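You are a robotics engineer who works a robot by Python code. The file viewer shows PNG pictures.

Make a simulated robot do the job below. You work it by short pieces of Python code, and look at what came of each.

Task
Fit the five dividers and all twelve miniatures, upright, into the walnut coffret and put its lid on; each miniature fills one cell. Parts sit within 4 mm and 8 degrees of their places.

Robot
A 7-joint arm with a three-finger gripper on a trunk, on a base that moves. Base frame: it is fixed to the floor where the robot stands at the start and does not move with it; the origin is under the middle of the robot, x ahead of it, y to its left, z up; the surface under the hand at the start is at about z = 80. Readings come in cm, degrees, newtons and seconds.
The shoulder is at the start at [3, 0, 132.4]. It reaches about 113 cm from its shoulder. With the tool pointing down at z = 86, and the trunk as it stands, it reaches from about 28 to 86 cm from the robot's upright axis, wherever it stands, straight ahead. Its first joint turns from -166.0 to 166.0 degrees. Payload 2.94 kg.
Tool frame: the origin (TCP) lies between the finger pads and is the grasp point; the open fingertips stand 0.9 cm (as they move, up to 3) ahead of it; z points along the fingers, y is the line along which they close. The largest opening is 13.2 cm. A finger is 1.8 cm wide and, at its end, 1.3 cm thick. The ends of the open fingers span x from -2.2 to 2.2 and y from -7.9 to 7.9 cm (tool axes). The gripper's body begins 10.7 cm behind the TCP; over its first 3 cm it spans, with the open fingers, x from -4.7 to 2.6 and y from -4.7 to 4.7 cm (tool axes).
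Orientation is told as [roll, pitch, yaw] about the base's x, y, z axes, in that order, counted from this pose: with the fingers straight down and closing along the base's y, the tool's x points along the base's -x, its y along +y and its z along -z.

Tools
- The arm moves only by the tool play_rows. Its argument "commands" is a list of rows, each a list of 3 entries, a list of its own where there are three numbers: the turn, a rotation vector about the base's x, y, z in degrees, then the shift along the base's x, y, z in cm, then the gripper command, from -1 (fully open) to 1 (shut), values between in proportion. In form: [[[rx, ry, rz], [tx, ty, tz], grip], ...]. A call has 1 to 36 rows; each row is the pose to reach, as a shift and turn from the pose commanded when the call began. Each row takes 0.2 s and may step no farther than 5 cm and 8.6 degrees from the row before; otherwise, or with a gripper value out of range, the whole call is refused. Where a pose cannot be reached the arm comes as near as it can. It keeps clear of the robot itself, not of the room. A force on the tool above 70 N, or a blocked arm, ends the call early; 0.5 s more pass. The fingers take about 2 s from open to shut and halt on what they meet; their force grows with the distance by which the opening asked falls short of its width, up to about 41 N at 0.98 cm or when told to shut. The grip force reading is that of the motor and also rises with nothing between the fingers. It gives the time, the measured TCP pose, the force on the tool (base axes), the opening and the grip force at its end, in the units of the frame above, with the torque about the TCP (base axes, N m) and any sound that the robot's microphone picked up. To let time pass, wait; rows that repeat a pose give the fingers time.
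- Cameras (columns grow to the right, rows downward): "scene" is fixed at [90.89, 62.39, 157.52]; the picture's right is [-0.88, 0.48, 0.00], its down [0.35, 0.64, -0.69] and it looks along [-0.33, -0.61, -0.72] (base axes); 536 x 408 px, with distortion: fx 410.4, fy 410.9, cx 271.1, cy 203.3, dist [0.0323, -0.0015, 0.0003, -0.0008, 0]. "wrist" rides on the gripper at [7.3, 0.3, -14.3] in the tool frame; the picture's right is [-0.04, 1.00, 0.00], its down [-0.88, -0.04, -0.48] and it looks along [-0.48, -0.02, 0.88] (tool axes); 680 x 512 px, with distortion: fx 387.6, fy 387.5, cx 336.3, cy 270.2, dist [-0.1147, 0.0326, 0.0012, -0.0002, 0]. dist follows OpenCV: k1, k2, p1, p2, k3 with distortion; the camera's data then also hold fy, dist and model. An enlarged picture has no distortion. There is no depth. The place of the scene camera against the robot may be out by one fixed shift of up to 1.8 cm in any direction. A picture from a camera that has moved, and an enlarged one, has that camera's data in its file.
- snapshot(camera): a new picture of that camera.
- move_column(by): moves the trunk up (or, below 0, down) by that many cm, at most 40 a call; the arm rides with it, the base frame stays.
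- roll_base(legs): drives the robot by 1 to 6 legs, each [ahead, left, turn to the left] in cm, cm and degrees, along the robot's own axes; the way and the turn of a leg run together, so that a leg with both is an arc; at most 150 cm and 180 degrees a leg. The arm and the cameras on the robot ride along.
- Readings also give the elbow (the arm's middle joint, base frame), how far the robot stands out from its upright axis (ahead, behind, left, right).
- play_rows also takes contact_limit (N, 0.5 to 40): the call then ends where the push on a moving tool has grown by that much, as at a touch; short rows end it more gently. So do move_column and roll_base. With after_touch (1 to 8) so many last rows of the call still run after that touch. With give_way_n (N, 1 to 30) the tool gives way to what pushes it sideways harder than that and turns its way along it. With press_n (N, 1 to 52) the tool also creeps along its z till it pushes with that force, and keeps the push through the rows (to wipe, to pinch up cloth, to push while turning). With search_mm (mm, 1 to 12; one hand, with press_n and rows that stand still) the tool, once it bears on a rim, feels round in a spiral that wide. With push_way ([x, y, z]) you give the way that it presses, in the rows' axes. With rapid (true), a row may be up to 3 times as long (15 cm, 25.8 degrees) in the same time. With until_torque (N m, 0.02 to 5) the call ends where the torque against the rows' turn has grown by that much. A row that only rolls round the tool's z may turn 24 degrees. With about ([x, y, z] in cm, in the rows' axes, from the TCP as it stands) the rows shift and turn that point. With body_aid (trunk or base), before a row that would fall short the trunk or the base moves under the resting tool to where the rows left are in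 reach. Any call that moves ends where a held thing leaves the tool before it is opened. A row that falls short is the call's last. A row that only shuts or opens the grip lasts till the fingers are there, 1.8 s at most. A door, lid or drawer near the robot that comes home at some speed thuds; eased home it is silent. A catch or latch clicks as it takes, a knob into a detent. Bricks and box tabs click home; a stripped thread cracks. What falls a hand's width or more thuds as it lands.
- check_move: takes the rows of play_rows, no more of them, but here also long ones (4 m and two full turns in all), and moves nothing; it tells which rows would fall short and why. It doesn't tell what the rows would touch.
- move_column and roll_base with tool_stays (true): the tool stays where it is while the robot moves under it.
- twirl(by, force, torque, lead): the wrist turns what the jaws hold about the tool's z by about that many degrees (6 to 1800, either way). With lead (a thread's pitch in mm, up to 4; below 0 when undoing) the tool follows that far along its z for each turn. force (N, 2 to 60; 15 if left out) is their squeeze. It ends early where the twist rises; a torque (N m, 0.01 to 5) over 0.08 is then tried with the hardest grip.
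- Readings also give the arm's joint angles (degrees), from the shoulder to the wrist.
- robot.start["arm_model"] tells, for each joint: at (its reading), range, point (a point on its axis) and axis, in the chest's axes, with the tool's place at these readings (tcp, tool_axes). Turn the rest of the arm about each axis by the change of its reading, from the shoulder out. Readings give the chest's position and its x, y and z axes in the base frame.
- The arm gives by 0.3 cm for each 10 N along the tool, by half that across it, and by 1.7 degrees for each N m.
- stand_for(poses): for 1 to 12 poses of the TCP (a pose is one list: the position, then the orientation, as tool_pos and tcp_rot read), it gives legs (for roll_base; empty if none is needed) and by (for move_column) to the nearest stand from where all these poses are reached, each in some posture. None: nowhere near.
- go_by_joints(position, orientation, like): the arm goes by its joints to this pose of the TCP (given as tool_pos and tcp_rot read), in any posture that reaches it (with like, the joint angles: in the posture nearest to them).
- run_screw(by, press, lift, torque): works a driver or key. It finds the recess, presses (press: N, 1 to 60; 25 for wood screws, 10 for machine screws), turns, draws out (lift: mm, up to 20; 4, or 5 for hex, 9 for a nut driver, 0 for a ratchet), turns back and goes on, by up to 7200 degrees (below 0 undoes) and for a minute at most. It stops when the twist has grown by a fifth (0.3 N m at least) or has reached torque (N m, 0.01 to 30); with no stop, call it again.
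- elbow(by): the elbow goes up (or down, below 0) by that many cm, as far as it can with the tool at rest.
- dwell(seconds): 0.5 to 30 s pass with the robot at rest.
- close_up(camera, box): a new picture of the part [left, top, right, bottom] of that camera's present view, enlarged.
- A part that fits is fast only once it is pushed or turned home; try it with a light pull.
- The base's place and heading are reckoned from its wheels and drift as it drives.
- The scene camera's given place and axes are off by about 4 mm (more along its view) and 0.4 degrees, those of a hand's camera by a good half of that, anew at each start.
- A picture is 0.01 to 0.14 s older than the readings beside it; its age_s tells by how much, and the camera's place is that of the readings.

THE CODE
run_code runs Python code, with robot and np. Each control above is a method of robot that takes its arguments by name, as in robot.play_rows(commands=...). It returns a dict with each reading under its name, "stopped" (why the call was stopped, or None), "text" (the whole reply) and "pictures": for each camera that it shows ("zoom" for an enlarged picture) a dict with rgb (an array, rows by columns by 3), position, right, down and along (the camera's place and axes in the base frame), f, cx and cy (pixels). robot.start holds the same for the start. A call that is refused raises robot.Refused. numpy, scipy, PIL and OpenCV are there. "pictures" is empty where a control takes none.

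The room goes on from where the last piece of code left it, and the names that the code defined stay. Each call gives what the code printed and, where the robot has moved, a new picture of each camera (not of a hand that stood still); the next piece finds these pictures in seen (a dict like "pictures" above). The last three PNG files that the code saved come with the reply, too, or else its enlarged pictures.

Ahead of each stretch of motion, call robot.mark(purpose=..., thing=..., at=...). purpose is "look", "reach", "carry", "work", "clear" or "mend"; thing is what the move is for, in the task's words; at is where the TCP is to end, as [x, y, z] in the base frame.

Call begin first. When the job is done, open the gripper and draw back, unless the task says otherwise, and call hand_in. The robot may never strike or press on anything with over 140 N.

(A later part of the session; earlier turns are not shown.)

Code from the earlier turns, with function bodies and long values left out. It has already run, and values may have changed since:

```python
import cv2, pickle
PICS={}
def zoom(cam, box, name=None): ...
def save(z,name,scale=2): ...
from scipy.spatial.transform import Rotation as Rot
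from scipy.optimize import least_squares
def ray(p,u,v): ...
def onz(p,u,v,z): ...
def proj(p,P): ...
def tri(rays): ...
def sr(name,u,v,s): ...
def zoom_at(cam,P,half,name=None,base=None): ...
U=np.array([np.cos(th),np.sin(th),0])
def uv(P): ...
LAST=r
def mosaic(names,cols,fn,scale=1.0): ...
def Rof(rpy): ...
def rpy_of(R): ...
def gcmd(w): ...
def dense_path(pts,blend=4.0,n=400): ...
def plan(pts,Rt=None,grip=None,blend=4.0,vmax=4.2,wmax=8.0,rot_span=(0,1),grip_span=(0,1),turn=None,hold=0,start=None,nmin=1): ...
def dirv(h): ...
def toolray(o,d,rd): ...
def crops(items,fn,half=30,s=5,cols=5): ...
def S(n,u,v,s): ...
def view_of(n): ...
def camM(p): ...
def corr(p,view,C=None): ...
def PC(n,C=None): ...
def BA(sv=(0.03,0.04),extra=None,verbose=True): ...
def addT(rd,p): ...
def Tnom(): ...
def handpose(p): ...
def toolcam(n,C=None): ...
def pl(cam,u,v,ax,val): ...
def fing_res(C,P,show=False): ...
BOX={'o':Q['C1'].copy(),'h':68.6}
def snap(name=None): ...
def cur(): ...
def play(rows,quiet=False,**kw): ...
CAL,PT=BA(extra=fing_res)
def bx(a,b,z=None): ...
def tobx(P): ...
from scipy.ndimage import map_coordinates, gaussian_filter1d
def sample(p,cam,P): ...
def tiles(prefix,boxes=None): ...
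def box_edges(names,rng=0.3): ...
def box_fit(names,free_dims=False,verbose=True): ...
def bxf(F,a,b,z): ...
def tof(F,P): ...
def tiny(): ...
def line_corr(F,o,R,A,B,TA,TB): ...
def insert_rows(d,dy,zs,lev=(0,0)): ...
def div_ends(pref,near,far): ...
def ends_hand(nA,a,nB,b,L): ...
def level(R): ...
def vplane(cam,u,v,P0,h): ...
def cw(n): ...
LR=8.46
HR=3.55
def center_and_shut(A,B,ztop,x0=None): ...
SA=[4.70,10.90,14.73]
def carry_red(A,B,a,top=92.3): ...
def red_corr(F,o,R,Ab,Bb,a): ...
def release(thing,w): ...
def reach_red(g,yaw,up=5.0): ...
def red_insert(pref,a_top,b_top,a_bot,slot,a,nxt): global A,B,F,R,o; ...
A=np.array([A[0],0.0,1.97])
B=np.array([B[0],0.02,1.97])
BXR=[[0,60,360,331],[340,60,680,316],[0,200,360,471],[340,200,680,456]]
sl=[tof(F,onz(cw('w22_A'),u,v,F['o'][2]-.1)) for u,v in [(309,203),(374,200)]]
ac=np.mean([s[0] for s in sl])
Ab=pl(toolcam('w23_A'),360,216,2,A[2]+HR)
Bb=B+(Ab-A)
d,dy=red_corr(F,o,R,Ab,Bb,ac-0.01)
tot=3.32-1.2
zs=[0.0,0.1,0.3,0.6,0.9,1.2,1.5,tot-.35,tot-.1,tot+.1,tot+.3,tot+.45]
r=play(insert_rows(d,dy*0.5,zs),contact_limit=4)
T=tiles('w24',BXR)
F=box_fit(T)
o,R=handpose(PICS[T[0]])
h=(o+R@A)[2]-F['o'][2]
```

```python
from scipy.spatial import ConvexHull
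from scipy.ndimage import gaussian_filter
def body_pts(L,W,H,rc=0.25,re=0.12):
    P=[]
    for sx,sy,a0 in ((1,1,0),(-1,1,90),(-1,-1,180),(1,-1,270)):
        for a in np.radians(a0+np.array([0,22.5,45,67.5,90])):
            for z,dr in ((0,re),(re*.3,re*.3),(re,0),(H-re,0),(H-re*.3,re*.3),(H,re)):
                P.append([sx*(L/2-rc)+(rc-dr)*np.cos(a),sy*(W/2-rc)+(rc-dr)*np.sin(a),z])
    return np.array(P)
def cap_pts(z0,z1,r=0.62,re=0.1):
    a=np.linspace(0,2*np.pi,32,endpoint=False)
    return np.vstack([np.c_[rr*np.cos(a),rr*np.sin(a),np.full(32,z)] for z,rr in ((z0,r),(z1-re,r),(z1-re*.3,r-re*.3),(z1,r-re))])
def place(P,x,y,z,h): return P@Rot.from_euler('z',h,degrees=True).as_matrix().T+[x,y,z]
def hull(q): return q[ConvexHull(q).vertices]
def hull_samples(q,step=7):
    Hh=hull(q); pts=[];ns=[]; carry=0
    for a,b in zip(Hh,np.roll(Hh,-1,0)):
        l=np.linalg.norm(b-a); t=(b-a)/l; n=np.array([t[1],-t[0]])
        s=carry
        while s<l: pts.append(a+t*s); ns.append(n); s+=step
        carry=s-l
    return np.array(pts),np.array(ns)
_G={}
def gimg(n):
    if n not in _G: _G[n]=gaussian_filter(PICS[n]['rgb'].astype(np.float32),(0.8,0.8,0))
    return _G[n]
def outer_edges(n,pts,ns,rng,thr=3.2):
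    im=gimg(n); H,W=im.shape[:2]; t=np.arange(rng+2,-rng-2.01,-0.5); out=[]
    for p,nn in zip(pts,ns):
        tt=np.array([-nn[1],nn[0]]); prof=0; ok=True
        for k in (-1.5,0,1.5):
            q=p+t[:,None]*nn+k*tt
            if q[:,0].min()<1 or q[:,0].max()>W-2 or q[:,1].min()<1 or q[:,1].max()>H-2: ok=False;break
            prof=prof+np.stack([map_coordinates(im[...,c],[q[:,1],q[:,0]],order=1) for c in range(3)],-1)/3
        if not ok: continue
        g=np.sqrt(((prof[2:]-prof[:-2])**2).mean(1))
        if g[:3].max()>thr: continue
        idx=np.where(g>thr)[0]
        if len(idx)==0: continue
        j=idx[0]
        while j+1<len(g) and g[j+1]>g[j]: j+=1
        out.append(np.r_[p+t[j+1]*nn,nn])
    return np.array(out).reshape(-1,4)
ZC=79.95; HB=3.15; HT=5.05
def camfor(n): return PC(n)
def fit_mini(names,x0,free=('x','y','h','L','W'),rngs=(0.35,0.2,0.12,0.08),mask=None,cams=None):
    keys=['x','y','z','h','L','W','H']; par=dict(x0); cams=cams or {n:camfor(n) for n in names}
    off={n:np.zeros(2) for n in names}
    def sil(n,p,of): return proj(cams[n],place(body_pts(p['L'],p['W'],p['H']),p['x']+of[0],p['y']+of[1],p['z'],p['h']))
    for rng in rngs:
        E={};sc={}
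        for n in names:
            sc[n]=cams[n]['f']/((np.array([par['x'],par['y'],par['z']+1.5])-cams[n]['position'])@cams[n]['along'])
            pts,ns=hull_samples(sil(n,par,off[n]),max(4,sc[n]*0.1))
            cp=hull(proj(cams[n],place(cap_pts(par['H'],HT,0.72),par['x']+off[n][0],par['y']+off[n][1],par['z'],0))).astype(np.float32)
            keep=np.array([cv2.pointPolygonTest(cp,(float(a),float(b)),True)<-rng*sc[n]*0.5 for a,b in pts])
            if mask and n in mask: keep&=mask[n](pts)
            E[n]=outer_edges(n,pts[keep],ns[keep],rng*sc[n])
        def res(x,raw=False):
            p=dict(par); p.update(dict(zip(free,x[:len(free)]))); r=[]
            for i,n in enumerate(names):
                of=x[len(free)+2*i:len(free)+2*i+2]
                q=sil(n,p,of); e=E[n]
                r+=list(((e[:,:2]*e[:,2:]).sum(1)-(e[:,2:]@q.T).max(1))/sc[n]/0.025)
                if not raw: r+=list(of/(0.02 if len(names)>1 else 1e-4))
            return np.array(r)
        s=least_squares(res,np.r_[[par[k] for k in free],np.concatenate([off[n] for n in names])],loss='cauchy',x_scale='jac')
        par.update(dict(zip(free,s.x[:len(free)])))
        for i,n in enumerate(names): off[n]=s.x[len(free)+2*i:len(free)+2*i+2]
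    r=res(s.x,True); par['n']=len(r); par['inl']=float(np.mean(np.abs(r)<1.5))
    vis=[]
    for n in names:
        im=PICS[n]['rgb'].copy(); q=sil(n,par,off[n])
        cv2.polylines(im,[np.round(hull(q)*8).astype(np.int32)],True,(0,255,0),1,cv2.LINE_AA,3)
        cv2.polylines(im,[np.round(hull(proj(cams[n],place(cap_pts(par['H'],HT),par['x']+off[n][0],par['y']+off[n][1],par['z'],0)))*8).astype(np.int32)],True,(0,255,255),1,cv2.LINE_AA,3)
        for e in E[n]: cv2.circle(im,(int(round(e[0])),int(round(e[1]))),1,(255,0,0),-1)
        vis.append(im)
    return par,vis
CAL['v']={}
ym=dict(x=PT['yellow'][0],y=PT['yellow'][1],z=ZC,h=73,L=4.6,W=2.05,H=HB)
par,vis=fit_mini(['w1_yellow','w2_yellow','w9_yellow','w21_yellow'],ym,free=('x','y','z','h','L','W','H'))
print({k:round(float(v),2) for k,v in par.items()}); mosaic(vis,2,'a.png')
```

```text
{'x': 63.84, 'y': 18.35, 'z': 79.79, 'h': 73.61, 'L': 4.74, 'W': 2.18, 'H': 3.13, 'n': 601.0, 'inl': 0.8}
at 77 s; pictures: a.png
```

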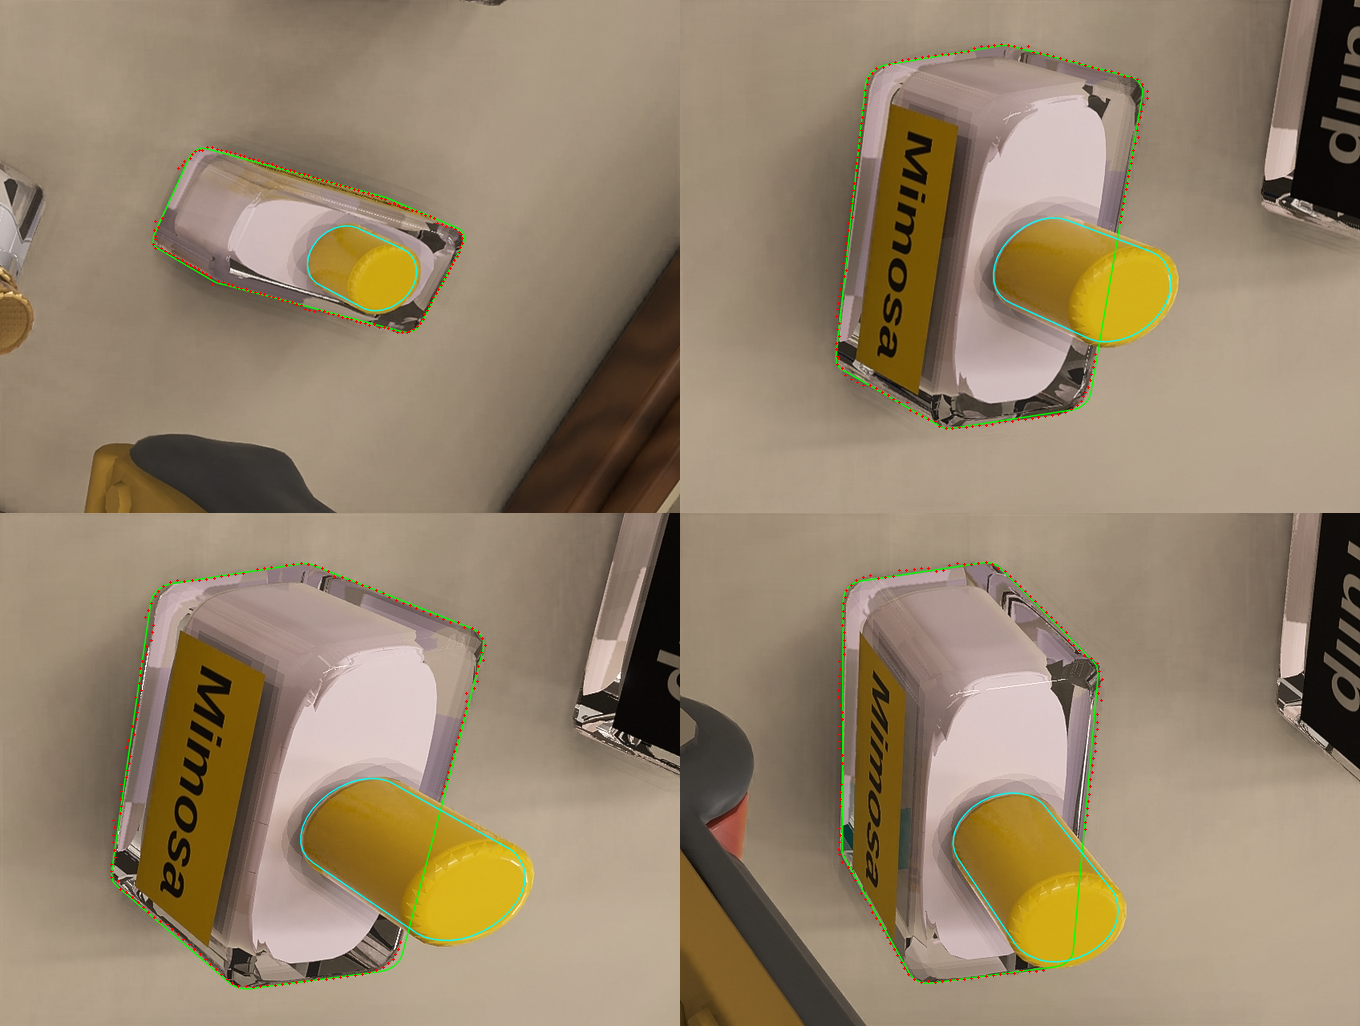

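```python
ZC=79.82; HB=3.15; HT=5.17
_cap=cap_pts
def cap_pts(z0,z1,r=0.65,re=0.1): return _cap(z0,z1,r,re)
G0={'grey':(38,5.5,2.75,['w1_grey']),'brown':(45,3.9,2.75,['w1_brown']),'black':(76,4.7,2.75,['w1_black','w2_black','w21_black']),'purple':(72,5.5,2.18,['w1_purple','w0_purple']),
'pink':(66,3.1,1.55,['w1_pink','w0_pink']),'orange':(-15,4.7,1.55,['w1_orange','w0_orange']),'white':(82,5.5,1.55,['w1_white','w0_white']),'green':(68,3.9,1.55,['w1_green','s0_green']),
'teal':(52,3.1,2.75,['w0_teal']),'red':(108,3.1,2.18,['w0_red']),'blue':(58,3.9,2.18,['w2_blue','s0_blue'])}
MINI={'yellow':dict(par)}; VIS=[]
for k,(h,L,W,names) in G0.items():
    best=None
    for dh in (-6,0,6):
        p,vis=fit_mini(names,dict(x=PT[k][0],y=PT[k][1],z=ZC,h=h+dh,L=L,W=W,H=HB))
        if best is None or p['n']*p['inl']>best[0]['n']*best[0]['inl']: best=(p,vis)
    p,vis=best; MINI[k]=p; print(k,{a:round(float(v),2) for a,v in p.items()},'cap',PT[k][:2])
    n=names[0]; u,v=proj(camfor(n),[p['x'],p['y'],82])[0]; u=int(np.clip(u,220,460)); v=int(np.clip(v,190,322))
    VIS.append(vis[0][v-190:v+190,u-220:u+220])
mosaic(VIS,4,'a.png',0.8)
```

```text
grey {'x': 53.62, 'y': -4.48, 'z': 79.82, 'h': 44.08, 'L': 5.56, 'W': 2.74, 'H': 3.15, 'n': 140.0, 'inl': 0.63} cap [53.63 -4.52]
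brown {'x': 58.48, 'y': 3.47, 'z': 79.82, 'h': 49.9, 'L': 3.93, 'W': 2.79, 'H': 3.15, 'n': 145.0, 'inl': 0.87} cap [58.43  3.44]
black {'x': 57.42, 'y': 18.58, 'z': 79.82, 'h': 77.31, 'L': 4.74, 'W': 2.76, 'H': 3.15, 'n': 462.0, 'inl': 0.85} cap [57.44 18.48]
purple {'x': 49.31, 'y': -24.28, 'z': 79.82, 'h': 72.24, 'L': 5.57, 'W': 2.18, 'H': 3.15, 'n': 347.0, 'inl': 0.9} cap [ 49.31 -24.25]
pink {'x': 55.43, 'y': -27.36, 'z': 79.82, 'h': 68.35, 'L': 3.15, 'W': 1.75, 'H': 3.15, 'n': 175.0, 'inl': 0.66} cap [ 55.42 -27.36]
orange {'x': 54.47, 'y': -17.52, 'z': 79.82, 'h': -23.28, 'L': 4.75, 'W': 1.75, 'H': 3.15, 'n': 253.0, 'inl': 0.82} cap [ 54.4  -17.56]
white {'x': 48.46, 'y': -0.35, 'z': 79.82, 'h': 81.62, 'L': 5.56, 'W': 1.57, 'H': 3.15, 'n': 273.0, 'inl': 0.86} cap [48.43 -0.41]
green {'x': 96.23, 'y': 22.69, 'z': 79.82, 'h': 71.14, 'L': 3.95, 'W': 1.55, 'H': 3.15, 'n': 182.0, 'inl': 0.79} cap [96.14 22.51]
teal {'x': 46.21, 'y': -47.48, 'z': 79.82, 'h': 48.91, 'L': 3.09, 'W': 2.77, 'H': 3.15, 'n': 97.0, 'inl': 0.64} cap [ 46.22 -47.36]
red {'x': 43.1, 'y': -20.24, 'z': 79.82, 'h': 109.53, 'L': 3.16, 'W': 2.42, 'H': 3.15, 'n': 92.0, 'inl': 0.82} cap [ 43.2  -20.22]
blue {'x': 87.46, 'y': 25.76, 'z': 79.82, 'h': 58.14, 'L': 4.12, 'W': 2.16, 'H': 3.15, 'n': 215.0, 'inl': 0.9} cap [87.37 25.55]
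at 77 s; pictures: a.png
```

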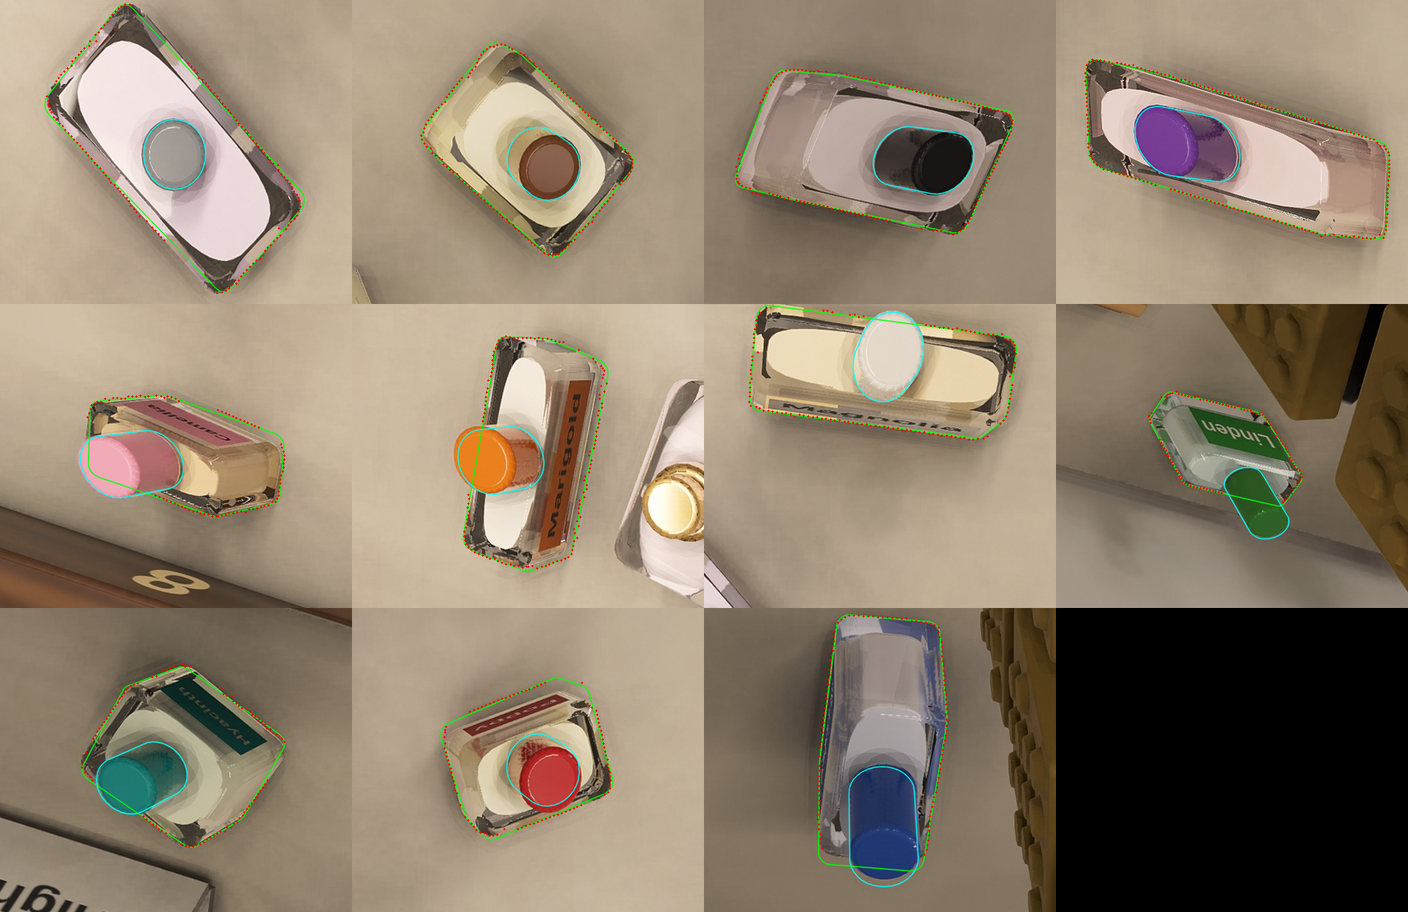

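```python
DIM={'grey':(5.55,2.76),'brown':(3.93,2.76),'black':(4.73,2.76),'teal':(3.13,2.76),'purple':(5.55,2.16),'blue':(3.93,2.16),'yellow':(4.73,2.16),'red':(3.13,2.16),'white':(5.55,1.56),'green':(3.93,1.56),'orange':(4.73,1.56),'pink':(3.13,1.56)}
for k,(h,L,W,names) in G0.items():
    m=MINI[k]; p,vis=fit_mini(names,dict(x=m['x'],y=m['y'],z=ZC,h=m['h'],L=DIM[k][0],W=DIM[k][1],H=HB),free=('x','y','h'),rngs=(0.2,0.12,0.08))
    MINI[k]=p; print(k,{a:round(float(v),2) for a,v in p.items() if a in 'xyh' or a=='inl'},uv([p['x'],p['y']]))
save(PICS['w17_wall'],'a.png',1.2)
im=PICS['w2']['rgb'][250:512,100:400]; save(im,'b.png',3)
save(zoom('scene',[0,250,160,408],'s_sw'),'c.png',1.5)
```

```text
grey {'x': 53.64, 'y': -4.48, 'h': 45.48, 'inl': 0.41} [51.6  15.31]
brown {'x': 58.47, 'y': 3.46, 'h': 52.02, 'inl': 0.51} [53.22 24.46]
black {'x': 57.42, 'y': 18.59, 'h': 77.89, 'inl': 0.79} [46.75 38.18]
purple {'x': 49.31, 'y': -24.28, 'h': 72.87, 'inl': 0.84} [54.76 -4.71]
pink {'x': 55.43, 'y': -27.38, 'h': 74.42, 'inl': 0.6} [61.59 -5.38]
orange {'x': 54.45, 'y': -17.46, 'h': -26.82, 'inl': 0.74} [57.08  3.51]
white {'x': 48.41, 'y': -0.35, 'h': 81.72, 'inl': 0.85} [45.22 17.26]
green {'x': 96.31, 'y': 22.67, 'h': 70.98, 'inl': 0.76} [81.49 56.11]
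teal {'x': 46.19, 'y': -47.5, 'h': 50.95, 'inl': 0.52} [ 60.29 -27.48]
red {'x': 43.16, 'y': -20.31, 'h': 117.41, 'inl': 0.45} [47.59 -3.24]
blue {'x': 87.43, 'y': 25.66, 'h': 57.92, 'inl': 0.9} [72.13 55.67]
at 77 s; pictures: a.png, b.png, c.png
```

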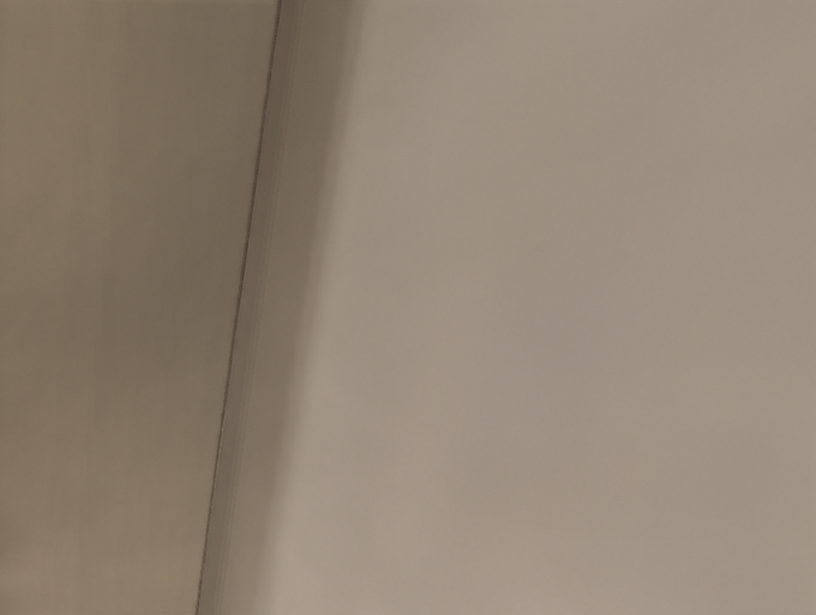

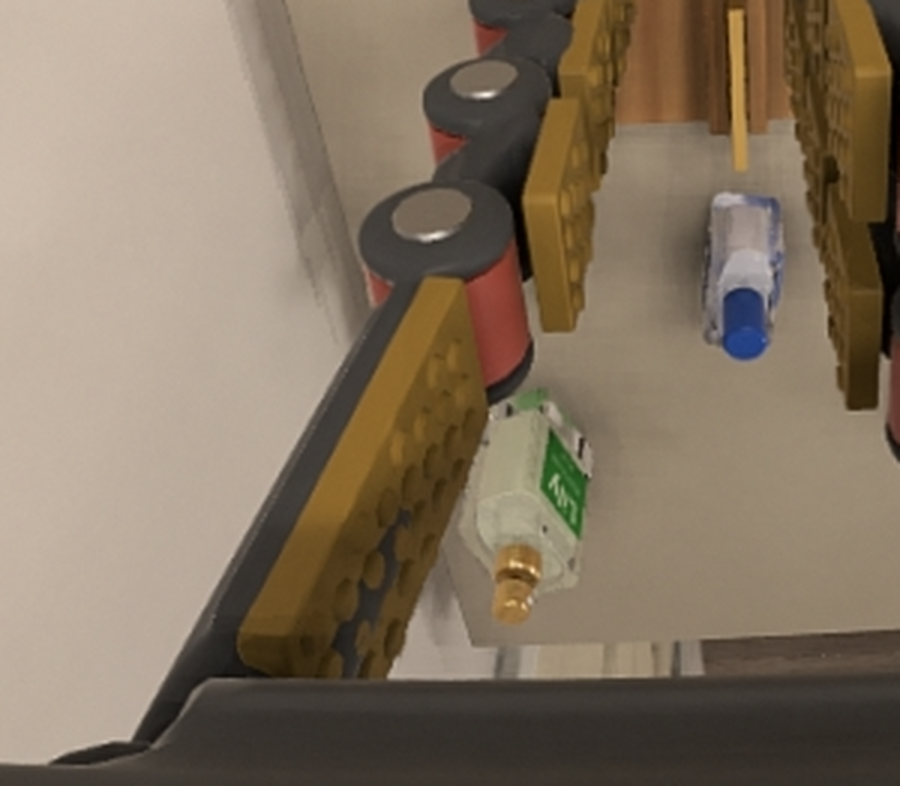

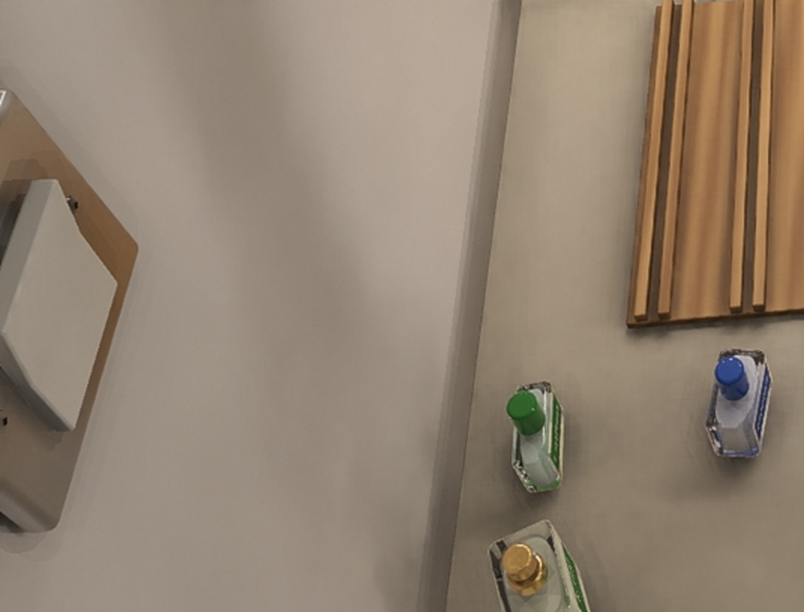

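```python
def sdist(q,p):
    Hh=hull(q); d=np.roll(Hh,-1,0)-Hh; l=np.linalg.norm(d,axis=1); ok=l>1e-6
    n=np.c_[d[ok,1],-d[ok,0]]/l[ok,None]
    return (p@n.T-(n*Hh[ok]).sum(1)).max(1)
def fit_mini(names,x0,free=('x','y','h'),rngs=(0.3,0.2,0.12,0.08),mask=None,cams=None,prior=None):
    par=dict(x0); cams=cams or {n:camfor(n) for n in names}
    groups=sorted({view_of(n) for n in names}); off={g:np.zeros(2) for g in groups}
    def sil(n,p,of): return proj(cams[n],place(body_pts(p['L'],p['W'],p['H']),p['x']+of[0],p['y']+of[1],p['z'],p['h']))
    for rng in rngs:
        E={};sc={}
        for n in names:
            of=off[view_of(n)]
            sc[n]=cams[n]['f']/((np.array([par['x'],par['y'],par['z']+1.5])-cams[n]['position'])@cams[n]['along'])
            pts,ns=hull_samples(sil(n,par,of),max(4,sc[n]*0.1))
            cp=proj(cams[n],place(cap_pts(par['H'],HT,0.72),par['x']+of[0],par['y']+of[1],par['z'],0))
            keep=sdist(cp,pts)>rng*sc[n]*0.5
            if mask and n in mask: keep&=mask[n](pts,rng*sc[n])
            E[n]=outer_edges(n,pts[keep],ns[keep],rng*sc[n])
        def res(x,raw=False):
            p=dict(par); p.update(dict(zip(free,x[:len(free)]))); r=[]
            for n in names:
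                i=groups.index(view_of(n)); of=x[len(free)+2*i:len(free)+2*i+2]
                if len(E[n]): r+=list(sdist(sil(n,p,of),E[n][:,:2])/sc[n]/0.025)
            if not raw:
                r+=list(x[len(free):]/(0.02 if len(groups)>1 else 1e-3))
                if prior: r+=[(p[k]-m)/s for k,(m,s) in prior.items()]
            return np.array(r)
        s=least_squares(res,np.r_[[par[k] for k in free],np.concatenate([off[g] for g in groups])],loss='cauchy',x_scale='jac')
        par.update(dict(zip(free,s.x[:len(free)])))
        for i,g in enumerate(groups): off[g]=s.x[len(free)+2*i:len(free)+2*i+2]
    r=res(s.x,True); par['n']=len(r); par['inl']=float(np.mean(np.abs(r)<1.5))
    vis=[]
    for n in names:
        of=off[view_of(n)]; im=PICS[n]['rgb'].copy(); q=sil(n,par,of)
        cv2.polylines(im,[np.round(hull(q)*8).astype(np.int32)],True,(0,255,0),1,cv2.LINE_AA,3)
        cv2.polylines(im,[np.round(hull(proj(cams[n],place(cap_pts(par['H'],HT),par['x']+of[0],par['y']+of[1],par['z'],0)))*8).astype(np.int32)],True,(0,255,255),1,cv2.LINE_AA,3)
        for e in E[n]: cv2.circle(im,(int(round(e[0])),int(round(e[1]))),1,(255,0,0),-1)
        vis.append(im)
    return par,vis
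G0['yellow']=(73,4.73,2.16,['w1_yellow','w2_yellow','w9_yellow','w21_yellow'])
for k,(h,L,W,names) in G0.items():
    m=MINI[k]; p,vis=fit_mini(names,dict(x=m['x'],y=m['y'],z=ZC,h=h,L=DIM[k][0],W=DIM[k][1],H=HB),free=('x','y','h','L','W'))
    MINI[k]=p; print(k,{a:round(float(v),2) for a,v in p.items() if a in 'xyhLW' or a=='inl'},uv([p['x'],p['y']]))
sw=PC('s_sw'); 
for Uw in (86,87,88,89,90,92):
    c=[vplane(sw,u/1.5,v/1.5,Uw*U,68.7) for u,v in [(10,88),(140,245),(54,533)]]
    print(Uw,[uv(x).round(1) for x in c],np.linalg.norm(c[0]-c[1]).round(1),np.linalg.norm(c[2]-c[1]).round(1))
print('floor junction',[uv(onz(corr(PICS['w18_t1'],'wx'),*proj(corr(PICS['w18_t1'],'wx'),[bx(0,0,0)])[0],0))][:0])
save(PICS['w18_t3'],'a.png',1.2); save(PICS['w5_t6'],'b.png',1)
```

```text
grey {'x': 53.62, 'y': -4.49, 'h': 41.77, 'L': 5.58, 'W': 2.82, 'inl': 0.79} [51.59 15.29]
brown {'x': 58.48, 'y': 3.47, 'h': 48.94, 'L': 3.95, 'W': 2.82, 'inl': 0.86} [53.23 24.47]
black {'x': 57.43, 'y': 18.59, 'h': 76.41, 'L': 4.74, 'W': 2.78, 'inl': 0.87} [46.76 38.18]
purple {'x': 49.31, 'y': -24.28, 'h': 72.03, 'L': 5.57, 'W': 2.18, 'inl': 0.91} [54.76 -4.71]
pink {'x': 55.44, 'y': -27.32, 'h': 63.66, 'L': 3.09, 'W': 1.76, 'inl': 0.77} [61.58 -5.31]
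orange {'x': 54.47, 'y': -17.52, 'h': -22.84, 'L': 4.74, 'W': 1.76, 'inl': 0.83} [57.11  3.46]
white {'x': 48.4, 'y': -0.34, 'h': 80.96, 'L': 5.56, 'W': 1.59, 'inl': 0.91} [45.22 17.26]
green {'x': 96.23, 'y': 22.69, 'h': 71.19, 'L': 3.94, 'W': 1.56, 'inl': 0.8} [81.42 56.1 ]
teal {'x': 46.19, 'y': -47.44, 'h': 44.16, 'L': 3.17, 'W': 2.8, 'inl': 0.79} [ 60.27 -27.43]
red {'x': 43.21, 'y': -20.21, 'h': 106.14, 'L': 3.18, 'W': 2.17, 'inl': 0.74} [47.6  -3.14]
blue {'x': 87.46, 'y': 25.75, 'h': 58.3, 'L': 4.12, 'W': 2.17, 'inl': 0.88} [72.13 55.76]
yellow {'x': 63.86, 'y': 18.32, 'h': 72.75, 'L': 4.71, 'W': 2.18, 'inl': 0.82} [52.85 40.27]
86 [array([ 86. ,  62.1, 120. ]), array([ 86. ,  62. , 111.6]), array([ 86. ,  70.7, 111.7])] 8.4 8.7
87 [array([ 87. ,  60.9, 118.5]), array([ 87. ,  60.9, 109.7]), array([ 87. ,  69.9, 109.9])] 8.8 9.0
88 [array([ 88. ,  59.8, 117. ]), array([ 88. ,  59.7, 107.9]), array([ 88. ,  69.1, 108.1])] 9.1 9.4
89 [array([ 89. ,  58.6, 115.6]), array([ 89. ,  58.6, 106.1]), array([ 89. ,  68.3, 106.3])] 9.4 9.7
90 [array([ 90. ,  57.5, 114.1]), array([ 90. ,  57.4, 104.3]), array([ 90. ,  67.5, 104.5])] 9.8 10.1
92 [array([ 92. ,  55.2, 111.1]), array([ 92. ,  55.2, 100.7]), array([ 92. ,  66. , 100.9])] 10.5 10.8
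floor junction []
at 77 s; pictures: a.png, b.png
```

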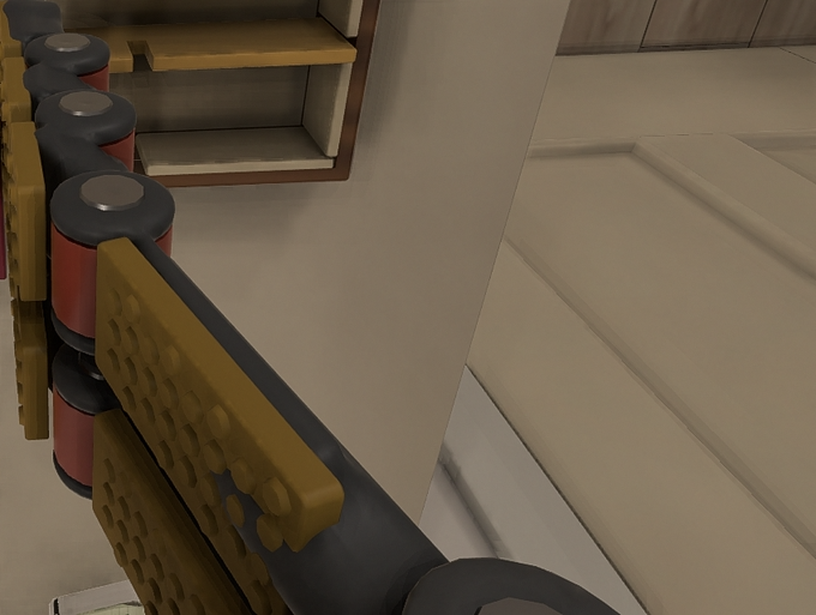

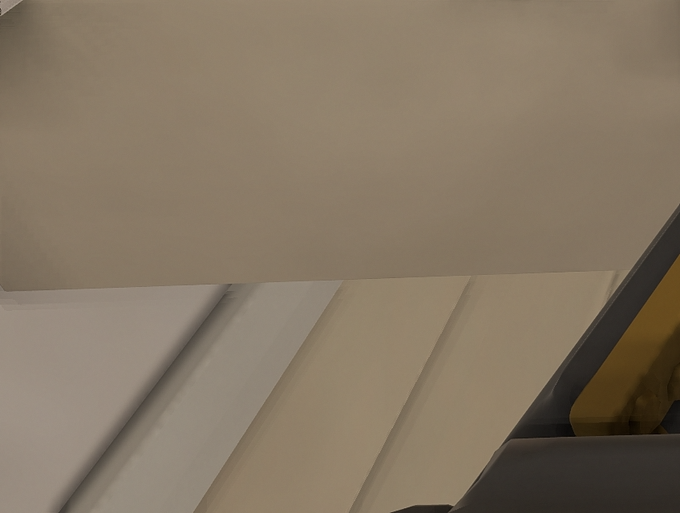

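```python
c18=cw('w18_t3'); c5=cw('w5_t6')
print('door foot',[uv(onz(c18,u/1.2,v/1.2,0)).round(1) for u,v in [(560,55),(800,46)]])
def vline(obs):
    A=[];b=[]
    for cam,u,v in obs:
        o,d=ray(cam,u,v); n=np.array([-d[1],d[0]])/np.hypot(d[0],d[1]); A.append(n); b.append(n@o[:2])
    return uv(np.linalg.lstsq(np.array(A),np.array(b),rcond=None)[0])
print('casing outer',vline([(c5,230,285),(c5,60,510),(c18,447/1.2,460/1.2),(c18,503/1.2,558/1.2)]))
print('casing inner',vline([(c5,343,281),(c5,195,510),(c18,467/1.2,366/1.2),(c18,645/1.2,613/1.2)]))
print('counter back',[uv(onz(cw('w17_wall'),u/1.2,v/1.2,ZC)).round(2) for u,v in [(277,5),(197,610)]])
w0=PC('w0'); w1=PC('w1'); s0=PC('s0')
TALL={'rose':[sr('e',676,211,2),ray(PC('g'),*S('',905,359,1.7)[1:])],
}
def rr(n,u,v,s=1): return ray(PC(n),*S('',u,v,s)[1:])
T_={'rose':[rr('e',676,211,2),rr('g',905,359,1.7)],'peony':[rr('e',380,281,2),rr('g',780,766,1.7),rr('w1_orange',480,740-460.8,.9)],'gardenia':[rr('f',302,462,2),rr('i',694,705,1.7)],
'neroli':[rr('e',321,459,2),ray(w1,304,146)],'jasmine':[rr('e',304,626,2),ray(w1,361,179)],'iris':[rr('d',438,272,2),ray(w1,477,177)],'tuberose':[rr('e',19,644,2),ray(w1,335,244)],'lily':[rr('c',159,709,2),ray(PC('w2'),271,452)],
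'lotus':[ray(w1,307,299),ray(s0,176.5,197)],'orchid':[ray(w1,332,349),ray(s0,149,215)]}
TALL={}
for k,v in T_.items():
    P,e=tri(v); TALL[k]=P; print(k,P,uv(P),np.round(e,2))
for k in ('lidc1','lidc2','lidc3'): pass
LIDC=[tri([rr('f',808,637,2),rr('i',1099,232,1.7)])[0],tri([rr('f',489,669,2),rr('i',998,599,1.7)])[0],tri([rr('f',414,316,2),rr('i',262,370,1.7)])[0]]
print('lid',LIDC,[uv(p) for p in LIDC],np.linalg.norm(LIDC[0]-LIDC[1]),np.linalg.norm(LIDC[2]-LIDC[1]),PT['knob'])
print('board corner',uv(tri([rr('f',193,525,2),rr('i',490,672,1.7)])[0]),'stand top corner',uv(tri([rr('f',160,490,2),rr('i',528,748,1.7)])[0]))
tiny()
```

```text
door foot [array([ 87.7, 133. ,   0. ]), array([ 88. , 163.8,   0. ])]
casing outer [87.46 87.29]
casing inner [85.67 91.37]
counter back [array([85.21, 50.46, 79.82]), array([85.2 , 41.77, 79.82])]
rose [ 46.41 -11.58  87.83] [47.45  6.07 87.83] [0.01 0.01]
peony [ 55.36 -12.89  87.84] [56.26  8.1  87.84] [0.02 0.03 0.03]
gardenia [ 49.18 -38.93  87.72] [ 59.96 -18.41  87.72] [0.04 0.04]
neroli [60.   -6.97 87.8 ] [58.43 15.3  87.8 ] [0.12 0.12]
jasmine [63.29 -1.61 87.75] [59.55 21.49 87.75] [0.02 0.02]
iris [63.51  9.77 87.78] [55.62 32.17 87.78] [0.07 0.07]
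tuberose [70.04 -4.42 87.92] [66.86 21.32 87.92] [0.03 0.03]
lily [97.85 30.29 87.64] [80.17 63.76 87.64] [0.06 0.06]
lotus [76.97 -7.98 87.72] [74.61 20.52 87.72] [0.11 0.11]
orchid [84.27 -5.47 87.85] [80.5  25.52 87.85] [0.08 0.08]
lid [array([ 37.24, -26.23,  84.55]), array([ 47.09, -29.73,  84.51]), array([ 39.64, -50.6 ,  84.46])] [array([ 44.23, -10.91,  84.55]), array([ 54.67, -10.59,  84.51]), array([ 55.31, -32.75,  84.46])] 10.453913264464418 22.163775475728706 [ 38.44 -38.39  86.46]
board corner [ 63.96 -27.01  80.09] stand top corner [ 64.91 -24.34  83.32]
at 77 s; pictures: t.png
```

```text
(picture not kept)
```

```python
BOX['o']=BOX['o']-0.2*dirv(BOX['h'])+0.08*dirv(BOX['h']-90); BOX['h']-=0.03
CA={3.93:2.40,5.55:7.83,3.13:12.85,4.73:17.49}; CB={2.16:1.51,1.56:4.06,2.76:6.90}; PHI={2.16:15,1.56:0,2.76:-10}
PLACED=[]
def obstacles(skip=None):
    O=[(P[:2],2.9,85.9) for P in TALL.values()]+[(P[:2],0.9,87.9) for P in TALL.values()]
    for k,m in MINI.items():
        if k!=skip and k not in PLACED: O+=[(np.array([m['x'],m['y']]),0.7,85.0)]
    return O
def tipz(g): return 3.0-5.5+np.sqrt(max(0,5.5**2-(g/2-2.2)**2))
def finger_boxes(g,pad=0.0):
    zt=tipz(g); Bs=[]
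    for s,x0,x1 in ((1,0.4,2.2),(1,-2.2,-0.4),(-1,-0.9,0.9)):
        for (ya,yb,za,zb,ex) in ((g/2-0.05,g/2+1.4,zt-2.5,zt+0.05,0),(g/2,g/2+2.15,zt-4.2,zt-2.2,0.12),(g/2,g/2+2.5,zt-9,zt-4,0.12)):
            Bs.append(np.array([[x,s*y,z] for x in (x0-ex-pad,x1+ex+pad) for y in (ya-pad,yb+pad) for z in (za,zb+pad)]))
    return Bs
def finger_mask(n,g):
    tc=toolcam(n); Q=[proj(tc,b) for b in finger_boxes(g)]
    return lambda pts,m: np.min([sdist(q,pts) for q in Q],0)>m*0.7+3
def path_top(a,b,skip,half,floor):
    top=floor
    for c,r,z in obstacles(skip):
        ab=(b-a)[:2]; t=np.clip((c-a[:2])@ab/(ab@ab),0,1)
        if np.linalg.norm(a[:2]+t*ab-c)<r+half+1.0: top=max(top,z)
    return top
ZG=ZC+HT+1.55; GOPEN=3.0
def reach_mini(k,yaw=None,up=None,via=None,**kw):
    m=MINI[k]; o,R=cur()
    if yaw is None: yaw=m['h']-90+PHI[DIM[k][1]]
    Rt=Rof([0,0,yaw]); g=np.array([m['x'],m['y'],ZG])-Rt@[0,0.07,0]
    top=max(path_top(o,g,k,3.6,86.0)+3.0+1.6, o[2]+3.6) if up is None else up
    robot.mark(purpose='reach',thing=f'{k}-capped miniature',at=list(g))
    pts=[np.r_[o[:2],top]]+(via or [])+[np.r_[g[:2],top],g]
    L=np.linalg.norm((g-o)[:2])+2*top-o[2]-g[2]
    rows=plan(pts,Rt,grip=gcmd(GOPEN),blend=[2.2]+[6]*len(via or [])+[min(4.0,top-g[2]-1.5)],grip_span=(3.5/L,0.6),rot_span=(3.0/L,1-(top-g[2])/L),vmax=4.4,wmax=8.3,hold=2)
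    c=robot.check_move(commands=rows)['text']; print(len(rows),'top',round(top,1),c); assert 'every row is in reach' in c
    r=play(rows,**kw); print('aim',g,round(yaw,1)); return r
NV=[30]
def look_mini(k,x0=None,free=('x','y','h'),rngs=(0.45,0.3,0.2,0.12,0.08),zh=None):
    """fit the miniature in the world from one enlarged wrist picture; returns it in the hand frame"""
    NV[0]+=1; n=f'w{NV[0]}_m'
    zoom('wrist',[245,160,425,296],n); o,R=handpose(PICS[n]); m=MINI[k]
    x0=x0 or dict(x=m['x'],y=m['y'],z=ZC,h=m['h'],L=DIM[k][0]+.02,W=DIM[k][1]+.02,H=HB)
    p,vis=fit_mini([n],x0,free=free,rngs=rngs,mask={n:finger_mask(n,LAST['finger_gap'])},cams={n:cw(n)})
    c=R.T@(np.array([p['x'],p['y'],p['z']+HT])-o); ph=(rpy_of(R)[2]-(p['h']-90)+90)%180-90
    print(k,'fit',{a:round(float(v),2) for a,v in p.items()},'cap top in hand',c,'phi',round(ph,2))
    mosaic([PICS[n]['rgb'],vis[0]],2,'a.png')
    return p,c,ph,n
release('short divider',1.2)
reach_mini('white')
p,c,ph,n=look_mini('white')
```

```text
['mean force: [0.03, 0.55, 0.0]', "joints allow a turn about the tool's z of: [130.0, -210.0]"]
released gap 1.19 [0.4, 0.3, 0.0]
16 top 90.6 every row is in reach
t 82.3 pos [48.2, -0.19, 86.69] rot [0.3, -0.1, -9.1] F [-0.5, -0.5, -0.6] T [0.04, -0.01, 0.0] gap 2.9 gf 0.0 j [37.6, 22.7, 53.0, 100.4, 4.3, 3.9, -32.6]  
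    ['mean force: [0.04, -0.13, -0.22]', "joints allow a turn about the tool's z of: [360.0, -140.0]"]
    hand [48.11 -0.13 86.66] [ 0.32 -0.07 -9.27]
aim [48.39 -0.41 86.54] -9.0
white fit {'x': 48.3, 'y': -0.25, 'z': 79.82, 'h': 81.04, 'L': 5.57, 'W': 1.58, 'H': 3.15, 'n': 51.0, 'inl': 0.84} cap top in hand [-0.21 -0.1   1.67] phi -0.31
at 82 s; pictures: scene, wrist, a.png
```

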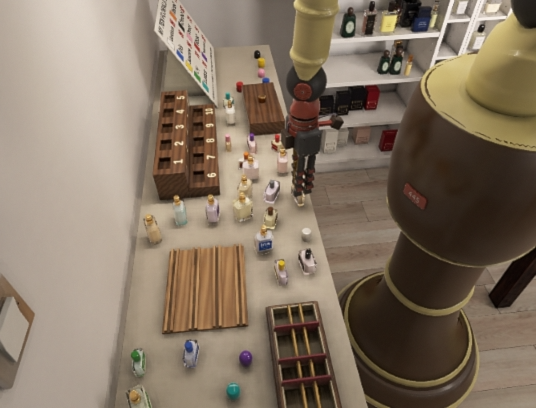

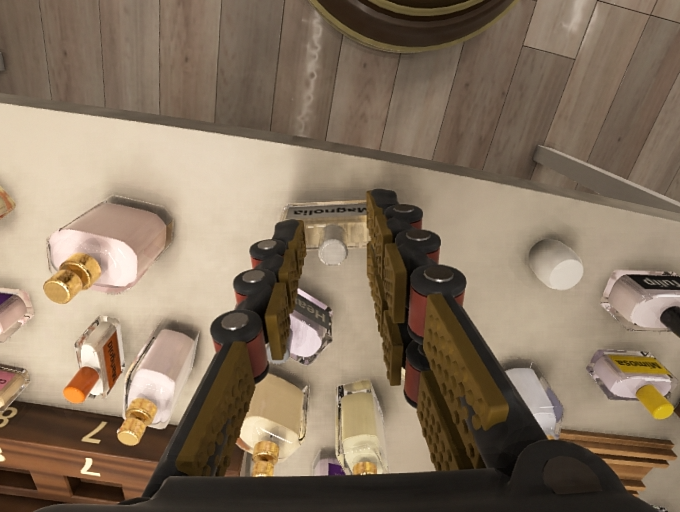

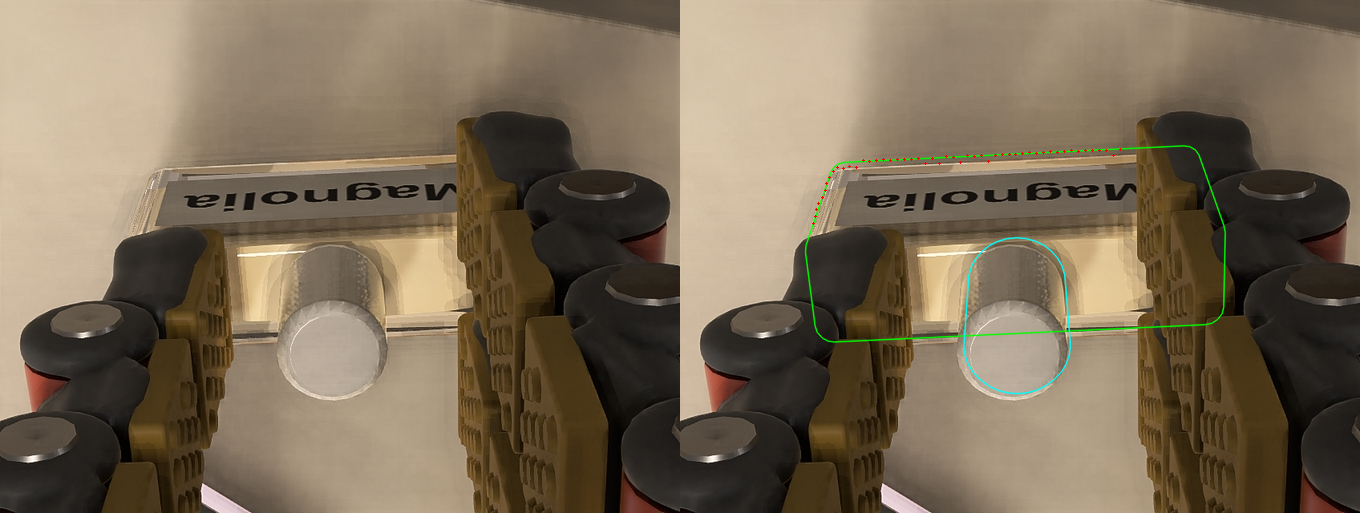

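```python
def strong_edges(n,pts,ns,rng):
    im=gimg(n); H,W=im.shape[:2]; t=np.arange(rng+1,-rng-1.01,-0.5); out=[]
    for p,nn in zip(pts,ns):
        tt=np.array([-nn[1],nn[0]]); prof=0
        for k in (-1.5,0,1.5):
            q=p+t[:,None]*nn+k*tt
            prof=prof+np.stack([map_coordinates(im[...,c],[q[:,1],q[:,0]],order=1,mode='nearest') for c in range(3)],-1)/3
        ch=prof/(prof.sum(1,keepdims=True)+30)*400
        g=np.sqrt(((prof[2:]-prof[:-2])**2).mean(1)+((ch[2:]-ch[:-2])**2).mean(1))
        idx=np.where(g>max(2.5,0.5*g.max()))[0]
        if len(idx)==0: continue
        j=idx[0]
        while j+1<len(g) and g[j+1]>g[j]: j+=1
        out.append(np.r_[p+t[j+1]*nn,nn])
    return np.array(out).reshape(-1,4)
def cap_model(c): return cap_pts(0,HT-HB)*[1,1,-1]+[c[0],c[1],c[2]+HT-HB]   # hand frame, c = top centre
def fit_cap(n,c0,g,free=(0,1),search=0.5,held=False):
    tc=toolcam(n); c=np.array(c0,float); sc=tc['f']/((c-tc['position'])@tc['along']); fm=finger_mask(n,g)
    im=gimg(n); 
    if search>0:
        best=None
        pts0,ns0=hull_samples(proj(tc,cap_model(c)),4); u0=proj(tc,c)[0]
        for dx in np.arange(-search,search+.001,.04):
            for dy in (np.arange(-search,search+.001,.04) if not held else [0]):
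                cc=c+[dx,dy,0]; pts=pts0+(proj(tc,cc)[0]-u0)
                a=np.stack([map_coordinates(im[...,k],(pts+ns0*2.5).T[::-1],order=1,mode='nearest')-map_coordinates(im[...,k],(pts-ns0*2.5).T[::-1],order=1,mode='nearest') for k in range(3)],-1)
                s=np.minimum(np.sqrt((a**2).mean(1)),18).mean()
                if best is None or s>best[0]: best=(s,cc)
        c=best[1]
    free=list(free)
    for rng in (0.08,0.05):
        pts,ns=hull_samples(proj(tc,cap_model(c)),4); keep=fm(pts,0) if not held else np.abs(ns[:,1])>0.55
        E=strong_edges(n,pts[keep],ns[keep],rng*sc)
        def res(x):
            cc=c.copy(); cc[free]=x; return np.r_[sdist(proj(tc,cap_model(cc)),E[:,:2])/sc/0.015,(x-c0[free])/0.3]
        s=least_squares(res,c[free],loss='cauchy'); c[free]=s.x
    return c,E
def fit_heading(n,c,phi0,L,W,g,span=5.0):
    """phi: hand yaw minus (miniature heading-90). long axis in hand frame"""
    tc=toolcam(n); fm=finger_mask(n,g); im=gimg(n).mean(2); capq=proj(tc,cap_model(c))
    s=np.arange(-L/2+.25,L/2-.25,.03); t=np.arange(-W/2-.25,W/2+1.6,.012); best=[]
    def grid(ph):
        a=np.radians(ph); ax=np.array([-np.sin(a),np.cos(a),0]); nx=np.array([np.cos(a),np.sin(a),0])
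        return proj(tc,(c+[0,0,HT-HB]+s[:,None,None]*ax+t[None,:,None]*nx).reshape(-1,3))
    q=grid(phi0); valid=(fm(q,8)&(sdist(capq,q)>8)).reshape(len(s),len(t))
    phs=phi0+np.arange(-span,span+.01,.2)
    for ph in phs:
        q=grid(ph); I=map_coordinates(im,q.T[::-1],order=1,mode='nearest').reshape(len(s),len(t))
        G=np.clip(np.gradient(I,axis=1),-8,8)*valid
        best.append((G.sum(0)**2/(valid.sum(0)+10)).sum())
    best=np.array(best); j=int(np.clip(np.argmax(best),1,len(best)-2)); y0,y1,y2=best[j-1:j+2]
    return phs[j]+0.2*0.5*(y0-y2)/(y0-2*y1+y2), best.max()/np.median(best)
def body_hand(c,ph,L,W):
    a=np.radians(ph); ax=np.array([-np.sin(a),np.cos(a),0]); nx=np.array([np.cos(a),np.sin(a),0]); P=body_pts(L,W,HB)
    return c+P[:,:1]*ax+P[:,1:2]*nx+(HT-P[:,2:])*np.array([0,0,1.])
def draw_hand(n,c,ph,L,W,E=None):
    tc=toolcam(n); im=PICS[n]['rgb'].copy()
    for P,col in ((body_hand(c,ph,L,W),(0,255,0)),(cap_model(c),(0,255,255))):
        cv2.polylines(im,[np.round(hull(proj(tc,P))*8).astype(np.int32)],True,col,1,cv2.LINE_AA,3)
    if E is not None:
        for e in E: cv2.circle(im,(int(round(e[0])),int(round(e[1]))),1,(255,0,0),-1)
    return im
def look_mini(k,n=None):
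    if n is None:
        NV[0]+=1; n=f'w{NV[0]}_m'; zoom('wrist',[260,165,410,278],n)
    o,R=handpose(PICS[n]); m=MINI[k]; L,W=DIM[k]; g=LAST['finger_gap']
    zz=(o[2]+LAST['tool_pos'][2])/2
    c0=R.T@(np.array([m['x'],m['y'],ZC+HT])-np.r_[o[:2],zz]); ph0=(rpy_of(R)[2]-(m['h']-90)+90)%180-90
    c,E=fit_cap(n,c0,g); ph,q=fit_heading(n,c,ph0,L,W,g)
    print(k,'cap in hand',c,'expected',c0,'phi %.2f expected %.2f q %.1f'%(ph,ph0,q))
    save(draw_hand(n,c,ph,L,W,E),'a.png',1)
    return c,ph
c,ph=look_mini('white',n)
```

```text
white cap in hand [-0.31 -0.16  1.68] expected [-0.32 -0.18  1.68] phi -0.27 expected -0.24 q 2.3
at 82 s; pictures: a.png
```

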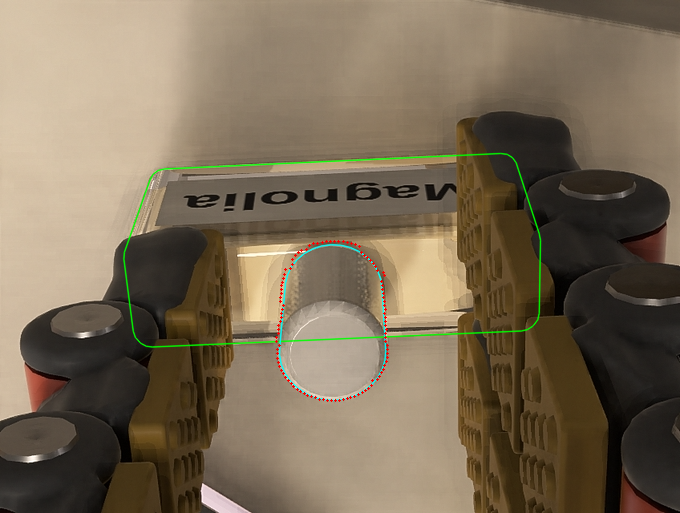

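```python
def shut_mini(k,c,ph):
    o,R=cur(); dl=R@(c-[0,0.07,1.55]); lv=level(R)*0.7; rv=[float(lv[0]),float(lv[1]),0.0]; dl=list(map(float,dl))
    robot.mark(purpose='reach',thing=f'{k}-capped miniature',at=list(o+dl))
    return play([[rv,dl,gcmd(2.6)],[rv,dl,gcmd(2.1)],[rv,dl,gcmd(1.6)],[rv,dl,gcmd(0.55)]])
def look_held(k,ph0,c0=(0,0.07,1.55),n=None):
    if n is None:
        NV[0]+=1; n=f'w{NV[0]}_m'; zoom('wrist',[260,165,410,278],n)
    L,W=DIM[k]; g=LAST['finger_gap']
    c,E=fit_cap(n,np.array(c0,float),g,free=(0,),search=0.2,held=True); ph,q=fit_heading(n,c,ph0,L,W,g)
    print(k,'held cap',c,'phi %.2f before %.2f q %.1f'%(ph,ph0,q))
    mosaic([PICS[n]['rgb'],draw_hand(n,c,ph,L,W,E)],2,'a.png'); return c,ph
r=shut_mini('white',c,ph)
c,ph=look_held('white',ph)
```

```text
t 83.8 pos [48.47, -0.39, 86.48] rot [0.2, -0.2, -9.1] F [-0.7, -0.6, 0.0] T [0.0, 0.03, -0.01] gap 1.25 gf 26.5 j [37.5, 23.0, 52.9, 99.9, 4.4, 3.9, -32.6]  
    ['mean force: [-0.09, 0.1, -0.08]', "joints allow a turn about the tool's z of: [360.0, -300.0]"]
    hand [48.37 -0.4  86.4 ] [ 0.23 -0.11 -9.26]
white held cap [0.04 0.07 1.55] phi -1.03 before -0.27 q 2.5
at 84 s; pictures: scene, wrist, a.png
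```

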